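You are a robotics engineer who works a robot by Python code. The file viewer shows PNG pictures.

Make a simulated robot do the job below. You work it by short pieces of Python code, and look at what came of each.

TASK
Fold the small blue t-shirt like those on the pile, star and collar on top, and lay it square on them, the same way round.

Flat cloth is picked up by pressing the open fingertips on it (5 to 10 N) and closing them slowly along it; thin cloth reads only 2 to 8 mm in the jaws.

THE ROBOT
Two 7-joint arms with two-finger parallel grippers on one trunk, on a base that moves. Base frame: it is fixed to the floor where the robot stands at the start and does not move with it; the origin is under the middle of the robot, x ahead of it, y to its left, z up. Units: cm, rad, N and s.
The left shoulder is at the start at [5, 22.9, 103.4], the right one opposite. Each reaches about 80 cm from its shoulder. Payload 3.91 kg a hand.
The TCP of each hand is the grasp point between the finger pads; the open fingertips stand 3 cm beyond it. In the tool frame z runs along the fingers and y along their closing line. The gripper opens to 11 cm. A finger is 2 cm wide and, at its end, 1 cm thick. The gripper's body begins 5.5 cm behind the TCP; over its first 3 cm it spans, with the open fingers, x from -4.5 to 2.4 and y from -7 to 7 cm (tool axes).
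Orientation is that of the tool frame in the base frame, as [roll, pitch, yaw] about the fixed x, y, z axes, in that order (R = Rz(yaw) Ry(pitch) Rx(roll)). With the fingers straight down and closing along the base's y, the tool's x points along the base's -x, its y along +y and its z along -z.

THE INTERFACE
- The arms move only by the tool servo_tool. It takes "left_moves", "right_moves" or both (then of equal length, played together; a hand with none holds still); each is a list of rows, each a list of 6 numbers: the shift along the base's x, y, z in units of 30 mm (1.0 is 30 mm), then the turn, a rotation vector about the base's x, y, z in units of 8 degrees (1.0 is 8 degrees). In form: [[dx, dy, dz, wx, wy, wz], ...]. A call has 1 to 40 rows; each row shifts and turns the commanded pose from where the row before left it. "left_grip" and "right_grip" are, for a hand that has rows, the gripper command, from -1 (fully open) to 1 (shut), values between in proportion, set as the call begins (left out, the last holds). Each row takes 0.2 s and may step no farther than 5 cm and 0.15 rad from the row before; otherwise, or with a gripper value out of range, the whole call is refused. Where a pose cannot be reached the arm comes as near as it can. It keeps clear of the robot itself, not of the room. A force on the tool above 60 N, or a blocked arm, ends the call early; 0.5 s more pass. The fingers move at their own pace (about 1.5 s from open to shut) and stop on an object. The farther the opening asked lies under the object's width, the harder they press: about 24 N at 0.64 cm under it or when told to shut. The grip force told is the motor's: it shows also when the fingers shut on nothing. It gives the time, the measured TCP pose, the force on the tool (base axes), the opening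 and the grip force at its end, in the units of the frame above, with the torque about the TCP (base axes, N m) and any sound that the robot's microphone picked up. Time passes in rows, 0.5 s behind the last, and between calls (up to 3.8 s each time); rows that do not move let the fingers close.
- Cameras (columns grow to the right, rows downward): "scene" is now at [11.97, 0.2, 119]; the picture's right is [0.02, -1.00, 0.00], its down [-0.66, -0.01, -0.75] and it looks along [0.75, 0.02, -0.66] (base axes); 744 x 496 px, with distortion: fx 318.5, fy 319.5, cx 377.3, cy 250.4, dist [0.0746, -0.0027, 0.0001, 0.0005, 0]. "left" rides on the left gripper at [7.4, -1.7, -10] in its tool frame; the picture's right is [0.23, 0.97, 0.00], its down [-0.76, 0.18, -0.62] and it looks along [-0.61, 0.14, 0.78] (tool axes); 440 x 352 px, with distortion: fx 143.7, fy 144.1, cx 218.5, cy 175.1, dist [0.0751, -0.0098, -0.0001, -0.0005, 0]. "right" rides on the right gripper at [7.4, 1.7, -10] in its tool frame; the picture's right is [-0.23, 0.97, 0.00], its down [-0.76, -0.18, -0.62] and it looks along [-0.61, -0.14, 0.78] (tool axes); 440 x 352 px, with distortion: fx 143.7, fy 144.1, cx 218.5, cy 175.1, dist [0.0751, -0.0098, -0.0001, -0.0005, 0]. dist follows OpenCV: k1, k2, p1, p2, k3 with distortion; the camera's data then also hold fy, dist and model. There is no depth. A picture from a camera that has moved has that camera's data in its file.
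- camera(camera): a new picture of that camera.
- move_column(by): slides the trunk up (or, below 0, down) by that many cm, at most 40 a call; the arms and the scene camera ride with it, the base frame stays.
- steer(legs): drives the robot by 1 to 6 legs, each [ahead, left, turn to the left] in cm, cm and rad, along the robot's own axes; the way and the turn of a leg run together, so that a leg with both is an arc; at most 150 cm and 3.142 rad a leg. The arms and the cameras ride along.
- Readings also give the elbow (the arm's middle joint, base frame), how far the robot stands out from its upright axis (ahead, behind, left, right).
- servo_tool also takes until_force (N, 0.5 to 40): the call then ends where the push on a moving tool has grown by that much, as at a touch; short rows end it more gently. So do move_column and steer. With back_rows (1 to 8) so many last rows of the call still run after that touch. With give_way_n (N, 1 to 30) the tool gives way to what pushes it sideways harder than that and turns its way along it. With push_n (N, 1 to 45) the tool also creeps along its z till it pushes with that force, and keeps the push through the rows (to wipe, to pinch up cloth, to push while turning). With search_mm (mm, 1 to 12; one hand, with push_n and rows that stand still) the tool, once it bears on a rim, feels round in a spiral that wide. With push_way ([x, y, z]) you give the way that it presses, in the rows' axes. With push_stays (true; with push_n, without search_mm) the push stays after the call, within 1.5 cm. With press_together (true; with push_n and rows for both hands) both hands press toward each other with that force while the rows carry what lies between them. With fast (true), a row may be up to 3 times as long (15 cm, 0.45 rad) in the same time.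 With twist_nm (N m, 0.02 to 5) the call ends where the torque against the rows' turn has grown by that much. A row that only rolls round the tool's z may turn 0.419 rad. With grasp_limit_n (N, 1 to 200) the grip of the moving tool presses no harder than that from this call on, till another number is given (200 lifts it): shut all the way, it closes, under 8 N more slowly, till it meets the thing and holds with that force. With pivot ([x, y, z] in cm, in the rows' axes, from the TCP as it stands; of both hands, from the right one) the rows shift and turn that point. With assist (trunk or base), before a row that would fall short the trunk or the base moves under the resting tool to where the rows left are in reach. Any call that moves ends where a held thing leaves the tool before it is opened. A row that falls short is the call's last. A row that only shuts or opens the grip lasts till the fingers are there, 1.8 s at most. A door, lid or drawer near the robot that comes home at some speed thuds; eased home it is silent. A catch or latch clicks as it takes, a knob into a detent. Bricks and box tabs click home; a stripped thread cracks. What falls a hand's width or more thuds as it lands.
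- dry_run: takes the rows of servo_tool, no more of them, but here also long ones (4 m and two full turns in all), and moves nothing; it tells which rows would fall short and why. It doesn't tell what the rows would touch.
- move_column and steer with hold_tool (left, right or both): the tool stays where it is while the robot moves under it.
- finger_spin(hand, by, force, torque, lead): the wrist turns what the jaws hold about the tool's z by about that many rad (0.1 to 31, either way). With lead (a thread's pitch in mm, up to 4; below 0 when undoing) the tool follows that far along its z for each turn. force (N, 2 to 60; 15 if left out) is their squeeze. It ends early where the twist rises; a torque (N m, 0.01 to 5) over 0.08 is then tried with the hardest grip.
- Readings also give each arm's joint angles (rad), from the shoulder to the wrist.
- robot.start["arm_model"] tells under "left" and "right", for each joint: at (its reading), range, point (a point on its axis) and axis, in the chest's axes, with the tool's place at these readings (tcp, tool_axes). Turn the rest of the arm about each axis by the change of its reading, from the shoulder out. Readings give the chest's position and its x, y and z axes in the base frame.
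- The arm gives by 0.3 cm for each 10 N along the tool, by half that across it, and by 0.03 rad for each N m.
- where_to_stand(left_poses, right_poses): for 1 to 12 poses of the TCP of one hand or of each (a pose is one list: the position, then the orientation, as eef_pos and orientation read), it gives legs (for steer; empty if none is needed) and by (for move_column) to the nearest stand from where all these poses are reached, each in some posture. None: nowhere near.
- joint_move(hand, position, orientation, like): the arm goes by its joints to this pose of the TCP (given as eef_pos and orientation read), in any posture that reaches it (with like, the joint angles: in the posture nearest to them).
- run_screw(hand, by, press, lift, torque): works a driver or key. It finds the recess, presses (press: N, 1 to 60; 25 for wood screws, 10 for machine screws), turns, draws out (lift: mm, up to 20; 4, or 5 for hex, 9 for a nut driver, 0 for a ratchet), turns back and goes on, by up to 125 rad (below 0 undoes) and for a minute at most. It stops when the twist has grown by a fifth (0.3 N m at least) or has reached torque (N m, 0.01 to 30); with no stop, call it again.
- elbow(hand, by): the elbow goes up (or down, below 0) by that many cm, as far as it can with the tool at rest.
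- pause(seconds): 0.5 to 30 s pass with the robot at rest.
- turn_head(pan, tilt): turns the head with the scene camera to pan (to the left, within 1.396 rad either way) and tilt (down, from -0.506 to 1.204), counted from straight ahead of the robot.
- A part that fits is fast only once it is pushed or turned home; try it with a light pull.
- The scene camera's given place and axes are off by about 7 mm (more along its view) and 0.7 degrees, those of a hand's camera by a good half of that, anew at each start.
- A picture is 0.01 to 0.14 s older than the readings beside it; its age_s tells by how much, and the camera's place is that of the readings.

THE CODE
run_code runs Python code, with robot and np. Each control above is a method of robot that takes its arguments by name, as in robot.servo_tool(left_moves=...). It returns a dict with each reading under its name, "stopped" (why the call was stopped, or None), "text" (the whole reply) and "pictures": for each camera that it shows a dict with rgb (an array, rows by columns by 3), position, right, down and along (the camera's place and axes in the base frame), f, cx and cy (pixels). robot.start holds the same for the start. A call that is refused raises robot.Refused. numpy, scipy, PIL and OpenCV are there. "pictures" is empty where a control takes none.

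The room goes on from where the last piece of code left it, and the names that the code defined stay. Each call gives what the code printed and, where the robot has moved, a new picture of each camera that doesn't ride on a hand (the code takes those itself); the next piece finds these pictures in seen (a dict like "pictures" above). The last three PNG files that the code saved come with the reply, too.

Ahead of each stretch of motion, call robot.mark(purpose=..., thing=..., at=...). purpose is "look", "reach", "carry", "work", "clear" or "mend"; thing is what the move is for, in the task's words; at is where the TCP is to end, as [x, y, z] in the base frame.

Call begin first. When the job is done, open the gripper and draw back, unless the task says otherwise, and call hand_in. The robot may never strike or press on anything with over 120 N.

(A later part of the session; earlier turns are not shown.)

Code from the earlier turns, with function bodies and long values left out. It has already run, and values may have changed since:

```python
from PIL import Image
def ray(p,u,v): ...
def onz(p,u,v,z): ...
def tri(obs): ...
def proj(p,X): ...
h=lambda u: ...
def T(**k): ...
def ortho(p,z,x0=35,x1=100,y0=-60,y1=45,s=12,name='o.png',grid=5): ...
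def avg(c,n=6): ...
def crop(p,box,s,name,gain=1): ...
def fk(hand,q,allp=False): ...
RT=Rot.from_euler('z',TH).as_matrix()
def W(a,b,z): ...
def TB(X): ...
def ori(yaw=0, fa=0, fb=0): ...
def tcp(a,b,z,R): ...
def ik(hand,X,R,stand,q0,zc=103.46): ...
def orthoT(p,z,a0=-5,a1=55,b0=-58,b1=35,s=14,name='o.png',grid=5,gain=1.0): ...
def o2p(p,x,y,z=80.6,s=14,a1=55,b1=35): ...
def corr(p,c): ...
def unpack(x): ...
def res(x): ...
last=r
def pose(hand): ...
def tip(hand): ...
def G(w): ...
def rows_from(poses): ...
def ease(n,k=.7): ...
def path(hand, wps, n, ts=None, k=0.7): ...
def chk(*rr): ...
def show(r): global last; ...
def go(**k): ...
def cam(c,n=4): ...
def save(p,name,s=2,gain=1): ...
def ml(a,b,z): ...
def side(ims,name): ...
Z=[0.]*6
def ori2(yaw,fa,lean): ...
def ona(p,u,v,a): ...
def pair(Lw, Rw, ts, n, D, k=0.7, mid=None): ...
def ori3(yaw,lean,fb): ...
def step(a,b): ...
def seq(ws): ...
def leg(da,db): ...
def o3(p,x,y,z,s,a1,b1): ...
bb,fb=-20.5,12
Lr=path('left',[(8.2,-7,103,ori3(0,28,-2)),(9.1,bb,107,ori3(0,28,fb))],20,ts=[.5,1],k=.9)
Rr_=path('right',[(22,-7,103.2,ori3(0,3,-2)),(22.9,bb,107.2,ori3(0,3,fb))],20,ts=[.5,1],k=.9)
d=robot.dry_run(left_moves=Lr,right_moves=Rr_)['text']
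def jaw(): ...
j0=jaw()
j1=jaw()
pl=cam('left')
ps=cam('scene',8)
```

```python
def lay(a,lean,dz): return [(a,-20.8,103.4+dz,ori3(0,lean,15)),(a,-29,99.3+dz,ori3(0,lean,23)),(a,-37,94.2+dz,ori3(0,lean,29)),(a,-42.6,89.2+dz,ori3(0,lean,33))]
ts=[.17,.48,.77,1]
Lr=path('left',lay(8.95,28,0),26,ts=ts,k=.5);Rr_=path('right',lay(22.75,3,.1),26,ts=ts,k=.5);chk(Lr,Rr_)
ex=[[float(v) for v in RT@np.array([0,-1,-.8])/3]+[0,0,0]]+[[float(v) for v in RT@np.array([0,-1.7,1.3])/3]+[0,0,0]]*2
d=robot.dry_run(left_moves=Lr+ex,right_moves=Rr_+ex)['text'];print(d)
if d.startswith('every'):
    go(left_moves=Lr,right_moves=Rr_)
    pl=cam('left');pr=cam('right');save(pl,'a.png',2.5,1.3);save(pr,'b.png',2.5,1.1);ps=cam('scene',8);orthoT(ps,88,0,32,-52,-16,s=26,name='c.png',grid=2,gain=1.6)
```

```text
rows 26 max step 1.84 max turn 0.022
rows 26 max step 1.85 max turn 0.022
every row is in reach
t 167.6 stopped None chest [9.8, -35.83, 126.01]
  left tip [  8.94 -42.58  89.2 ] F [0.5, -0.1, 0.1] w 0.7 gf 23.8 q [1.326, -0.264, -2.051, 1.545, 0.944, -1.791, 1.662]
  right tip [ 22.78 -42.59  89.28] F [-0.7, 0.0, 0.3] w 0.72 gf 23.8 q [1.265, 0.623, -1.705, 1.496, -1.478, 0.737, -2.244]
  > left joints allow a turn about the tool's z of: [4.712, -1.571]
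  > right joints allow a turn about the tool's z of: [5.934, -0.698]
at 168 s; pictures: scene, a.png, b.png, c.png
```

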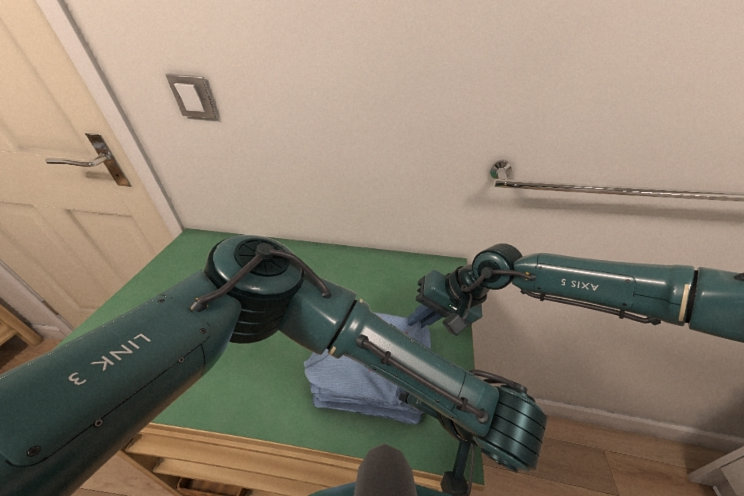

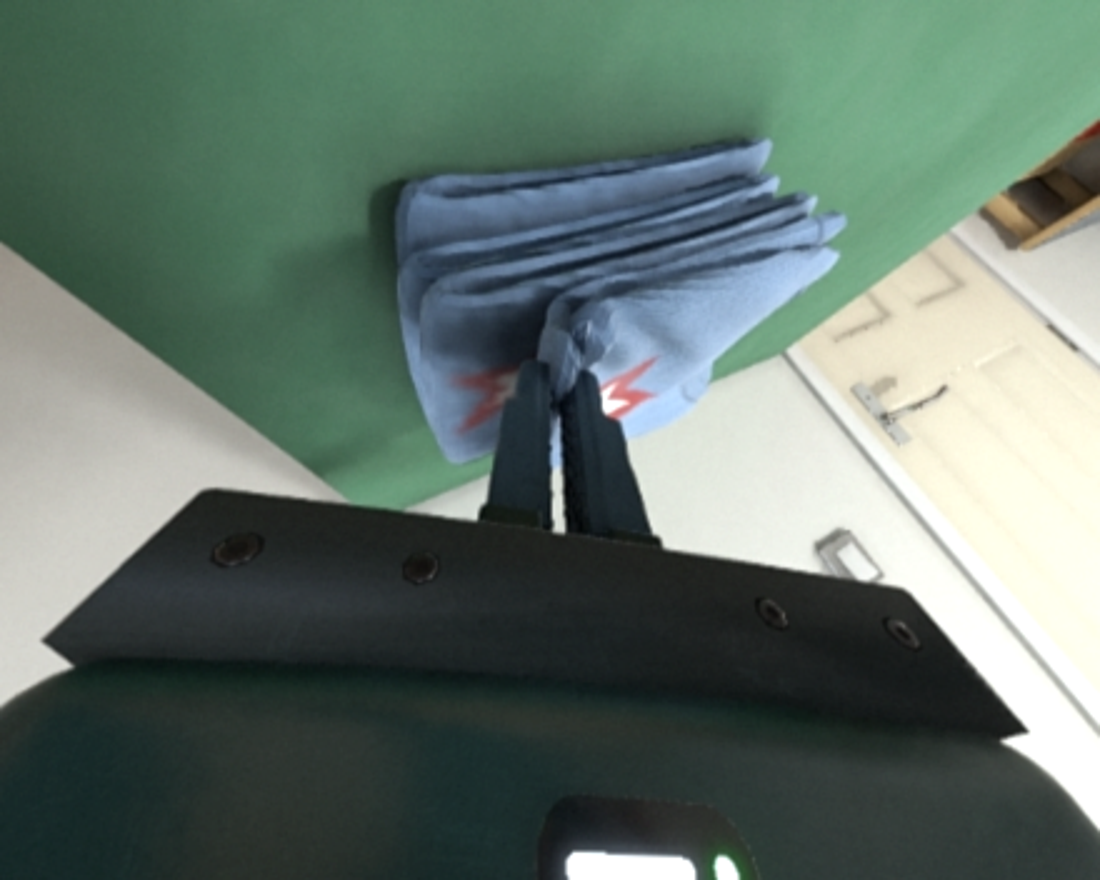

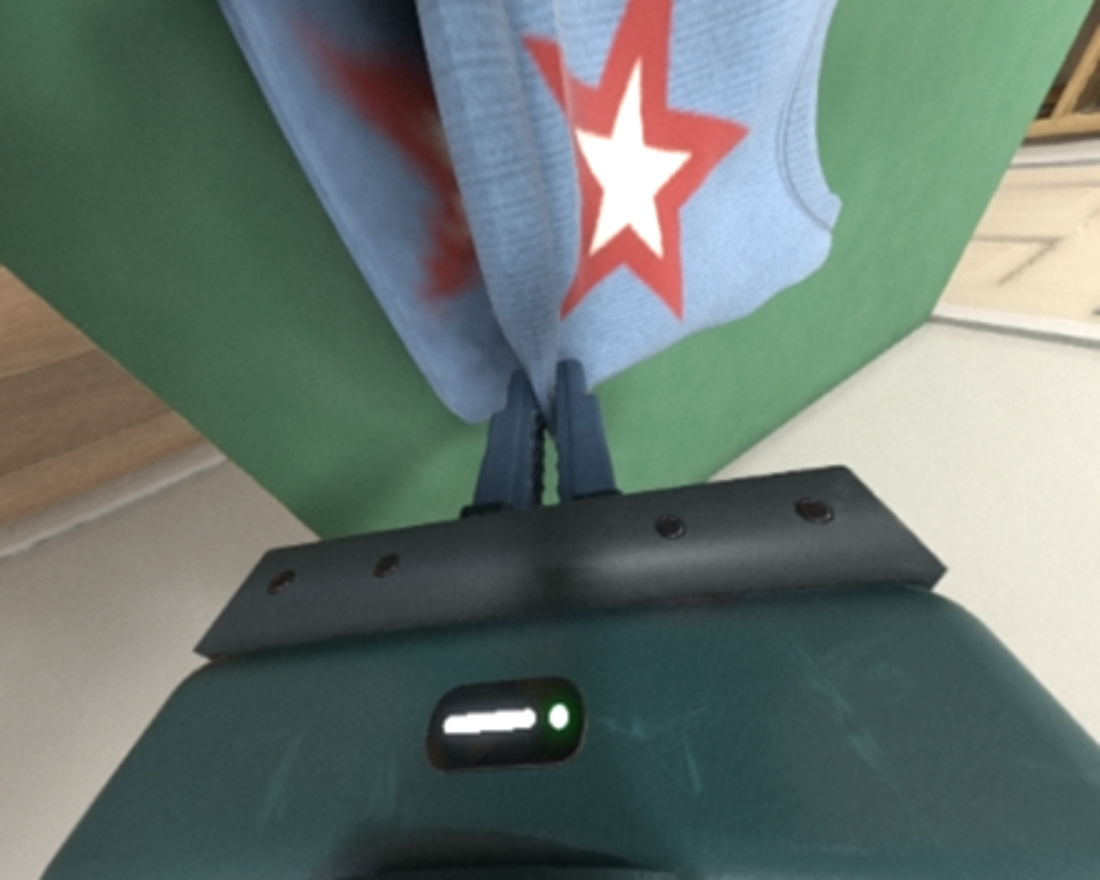

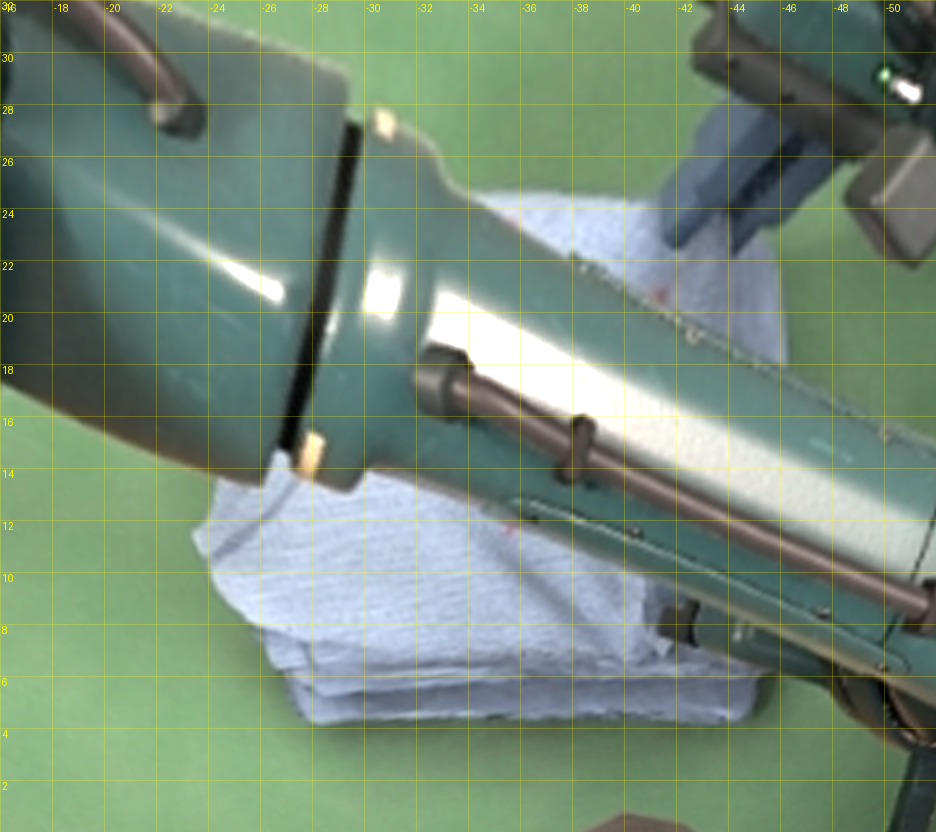

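```python
Ra,Rb=ori3(0,28,34),ori3(0,3,36)
go(left_moves=path('left',[(8.9,-43.6,88.4,Ra)],4),right_moves=path('right',[(22.7,-43.6,88.5,Rb)],4))
Lr=[Z]+path('left',[(8.6,-45.2,89.4,Ra),(8.0,-47.8,92,ori3(0,28,30)),(6,-47.5,97,ori3(0,26,20))],13,ts=[.25,.6,1],k=.5)
Rr_=[Z]+path('right',[(22.7,-45.2,89.5,Rb),(22.7,-48.2,92,Rb),(22.5,-52,97,ori3(0,3,22))],13,ts=[.25,.6,1],k=.5)
chk(Lr,Rr_)
d=robot.dry_run(left_moves=Lr,right_moves=Rr_)['text'];print(d)
if d.startswith('every'):
    robot.mark(purpose='clear',thing='folded t-shirt',at=ml(6,-47.5,100))
    go(left_moves=Lr,right_moves=Rr_,left_grip=G(4),right_grip=G(4),grasp_limit_n=200)
pl=cam('left');pr=cam('right');save(pl,'a.png',2.5,1.3);save(pr,'b.png',2.5,1.1);ps=cam('scene',8);orthoT(ps,88,0,32,-52,-16,s=26,name='c.png',grid=2,gain=1.6)
```

```text
t 168.9 stopped None chest [9.8, -35.82, 126.01]
  left tip [  8.83 -43.51  88.39] F [0.6, 0.2, 0.6] w 0.7 gf 23.7 q [1.293, -0.314, -2.072, 1.471, 0.937, -1.801, 1.658]
  right tip [ 22.72 -43.62  88.54] F [-0.8, 0.3, 0.7] w 0.72 gf 24.1 q [1.206, 0.672, -1.669, 1.496, -1.421, 0.688, -2.354]
  > left joints allow a turn about the tool's z of: [4.712, -1.571]
  > right joints allow a turn about the tool's z of: [6.283, -0.524]
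rows 14 max step 1.16 max turn 0.041
rows 14 max step 1.29 max turn 0.056
every row is in reach
t 172.7 stopped None chest [9.79, -35.84, 126.02]
  left tip [  5.98 -47.54  96.99] F [0.1, -0.3, 0.2] w 3.98 gf 0.0 q [1.429, -0.253, -1.817, 1.724, 1.056, -1.836, 1.77]
  right tip [ 22.45 -52.03  96.99] F [-0.6, -0.5, 0.5] w 4.01 gf 0.0 q [1.478, 0.845, -1.719, 1.707, -1.489, 1.018, -2.171]
  > left joints allow a turn about the tool's z of: [4.887, -1.222]
  > right joints allow a turn about the tool's z of: [5.236, -0.698]
at 173 s; pictures: scene, a.png, b.png, c.png
```

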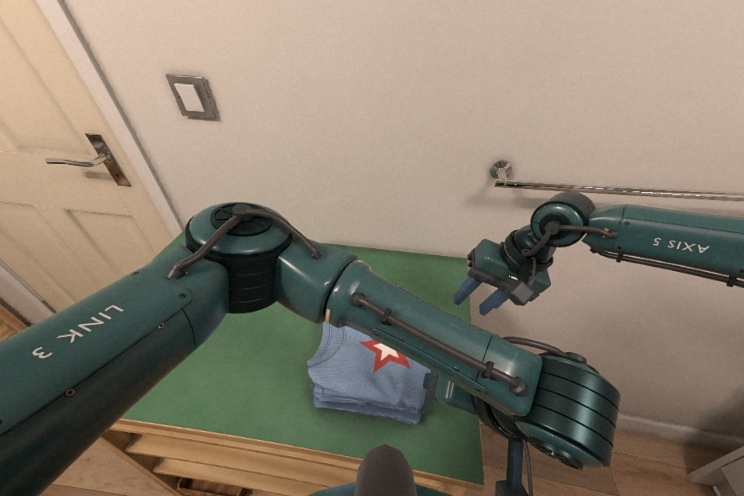

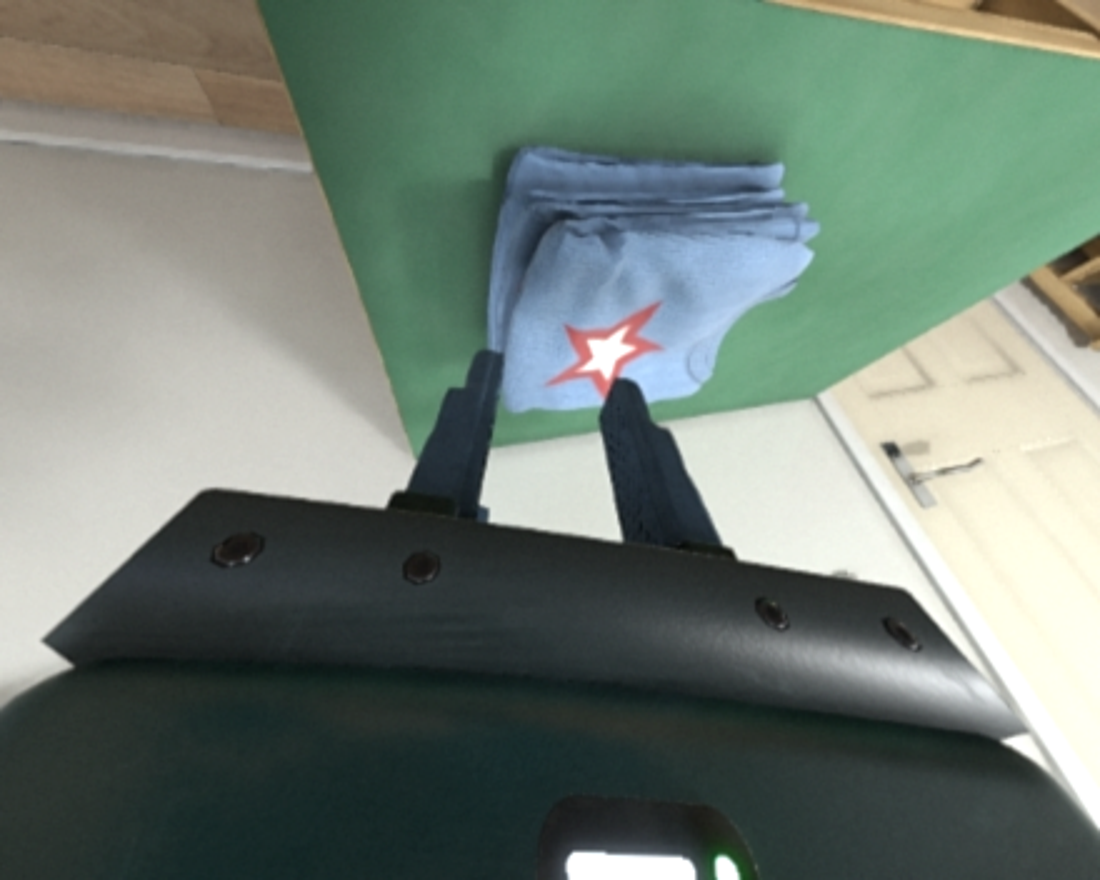

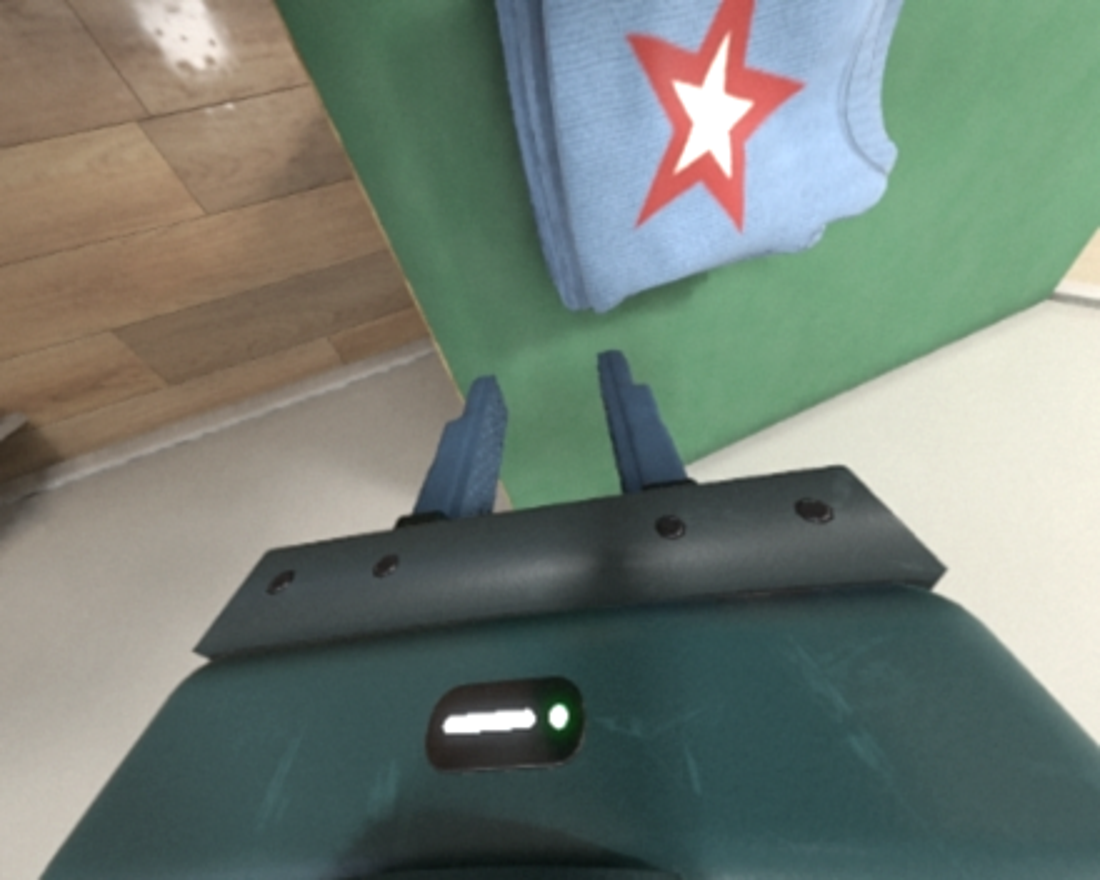

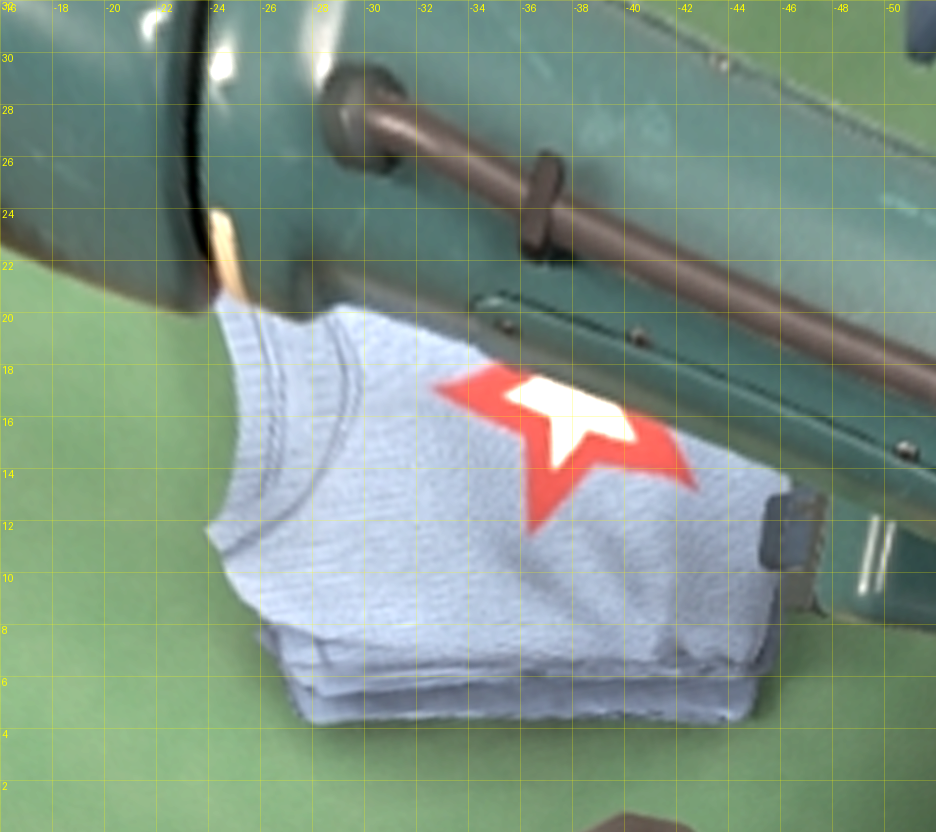

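```python
Lr=path('left',[(4,-36,103,ori3(0,18,8)),(4,-14,106,ori3(0,5,0))],16,ts=[.4,1])
Rr_=path('right',[(10,-66,106,ori3(0,3,0))],16)
chk(Lr,Rr_)
d=robot.dry_run(left_moves=Lr,right_moves=Rr_)['text'];print(d)
if d.startswith('every'):
    robot.mark(purpose='clear',thing='folded t-shirt',at=ml(4,-14,109))
    go(left_moves=Lr,right_moves=Rr_,left_grip=-1,right_grip=-1)
ps=cam('scene',10);pl=cam('left',8);pr=cam('right',8)
crop(ps,(280,280,470,450),6,'a.png',1.6)
ims=[orthoT(p,88,0,32,-52,-20,s=16,name='c.png',grid=2,gain=g) for p,g in ((ps,1.6),(pl,1.2),(pr,1.1))];side(ims,'c.png')
side([Image.fromarray(p['rgb']).resize((880,704),Image.BICUBIC) for p in (pl,pr)],'b.png')
```

```text
rows 16 max step 3.11 max turn 0.051
rows 16 max step 1.75 max turn 0.033
every row is in reach
t 177.0 stopped None chest [9.77, -35.8, 126.34]
  left tip [  4.03 -14.   106.  ] F [0.0, -0.3, 0.4] w 10.99 gf 0.0 q [1.609, 1.161, -1.555, 2.246, 1.545, -1.55, 0.946]
  right tip [ 10.   -65.9  106.01] F [0.0, 0.0, 0.0] w 10.99 gf 0.1 q [1.752, 1.257, -1.709, 2.267, -1.555, 1.532, -1.993]
  > left joints allow a turn about the tool's z of: [3.84, -1.92]
  > right joints allow a turn about the tool's z of: [4.887, -0.873]
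at 177 s; pictures: scene, a.png, c.png, b.png
```

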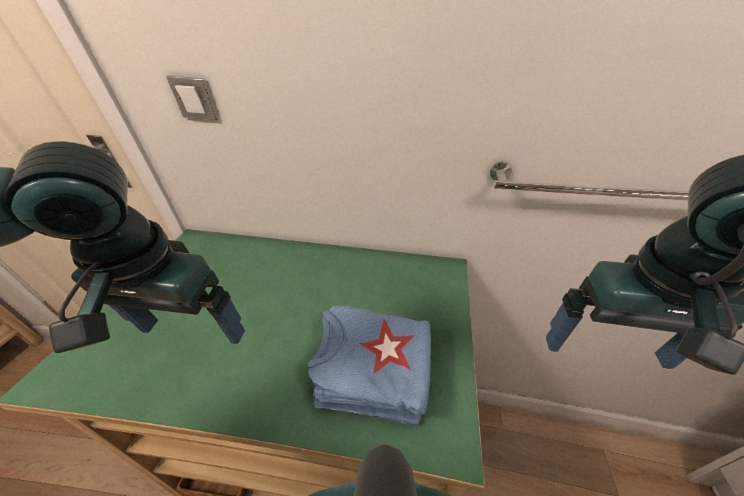

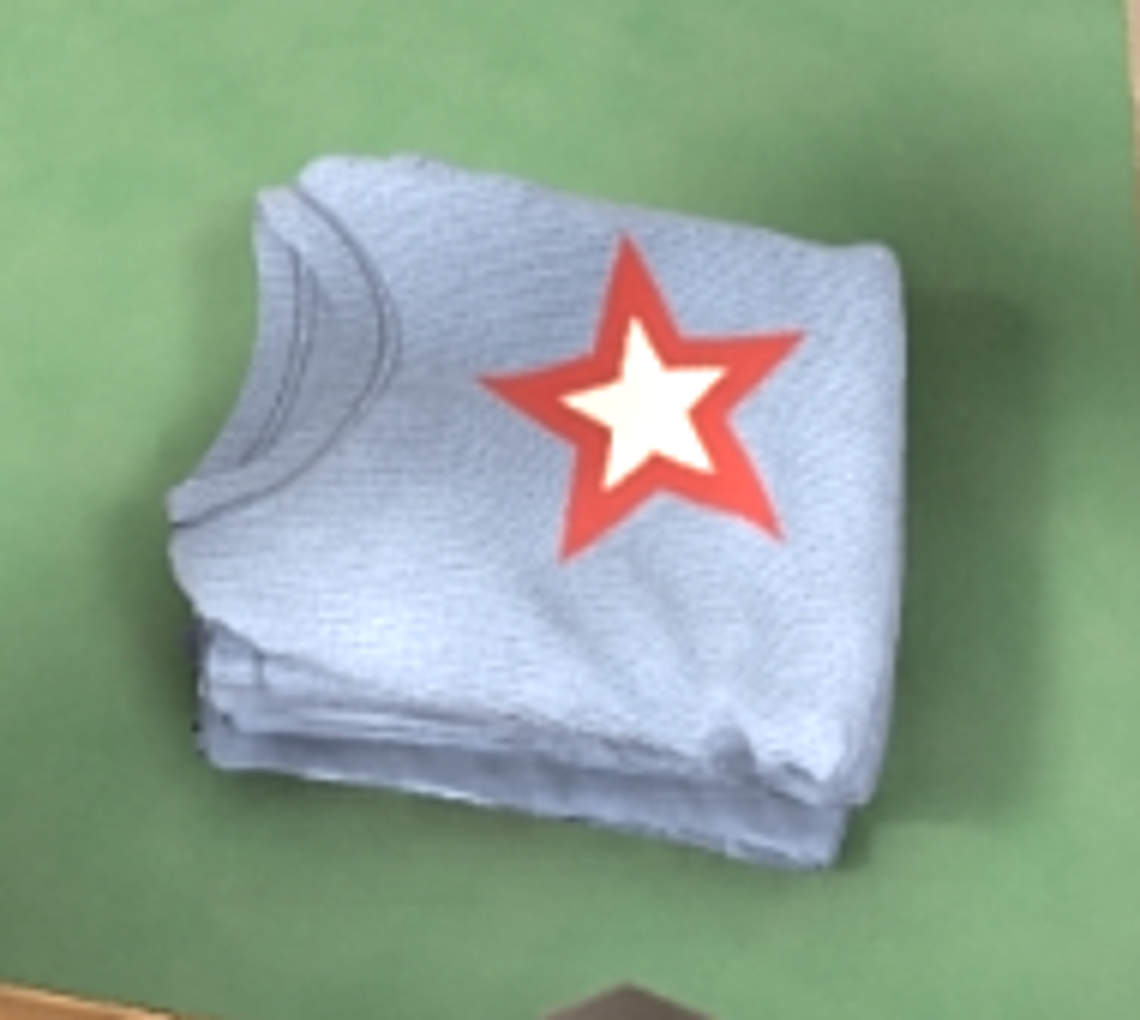

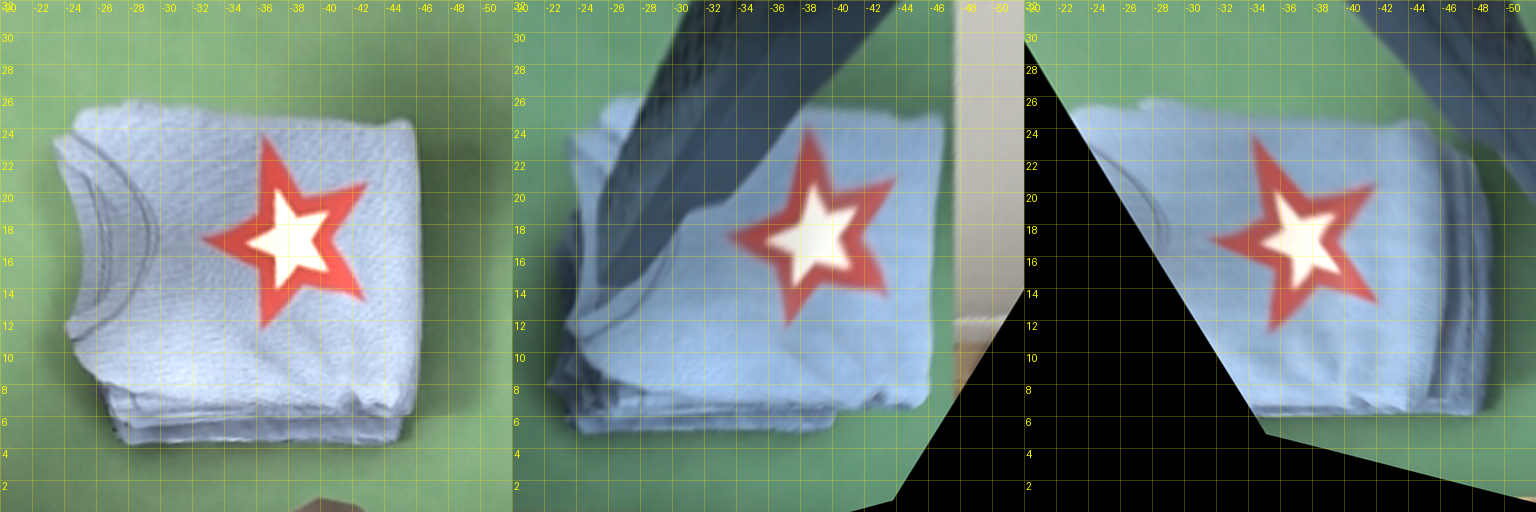

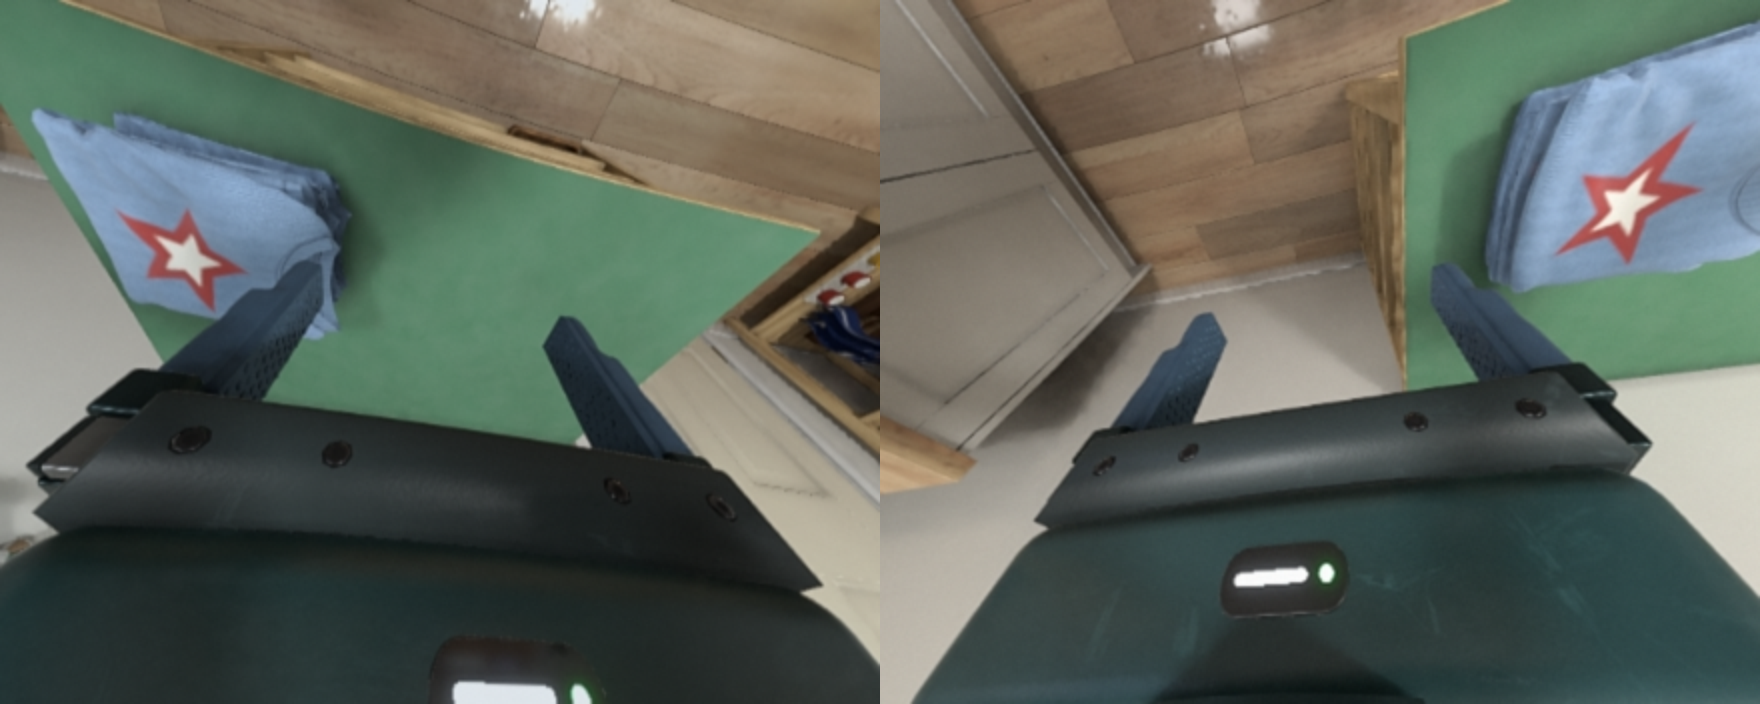

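Request:
hand_in()

```text
Handed in.
```

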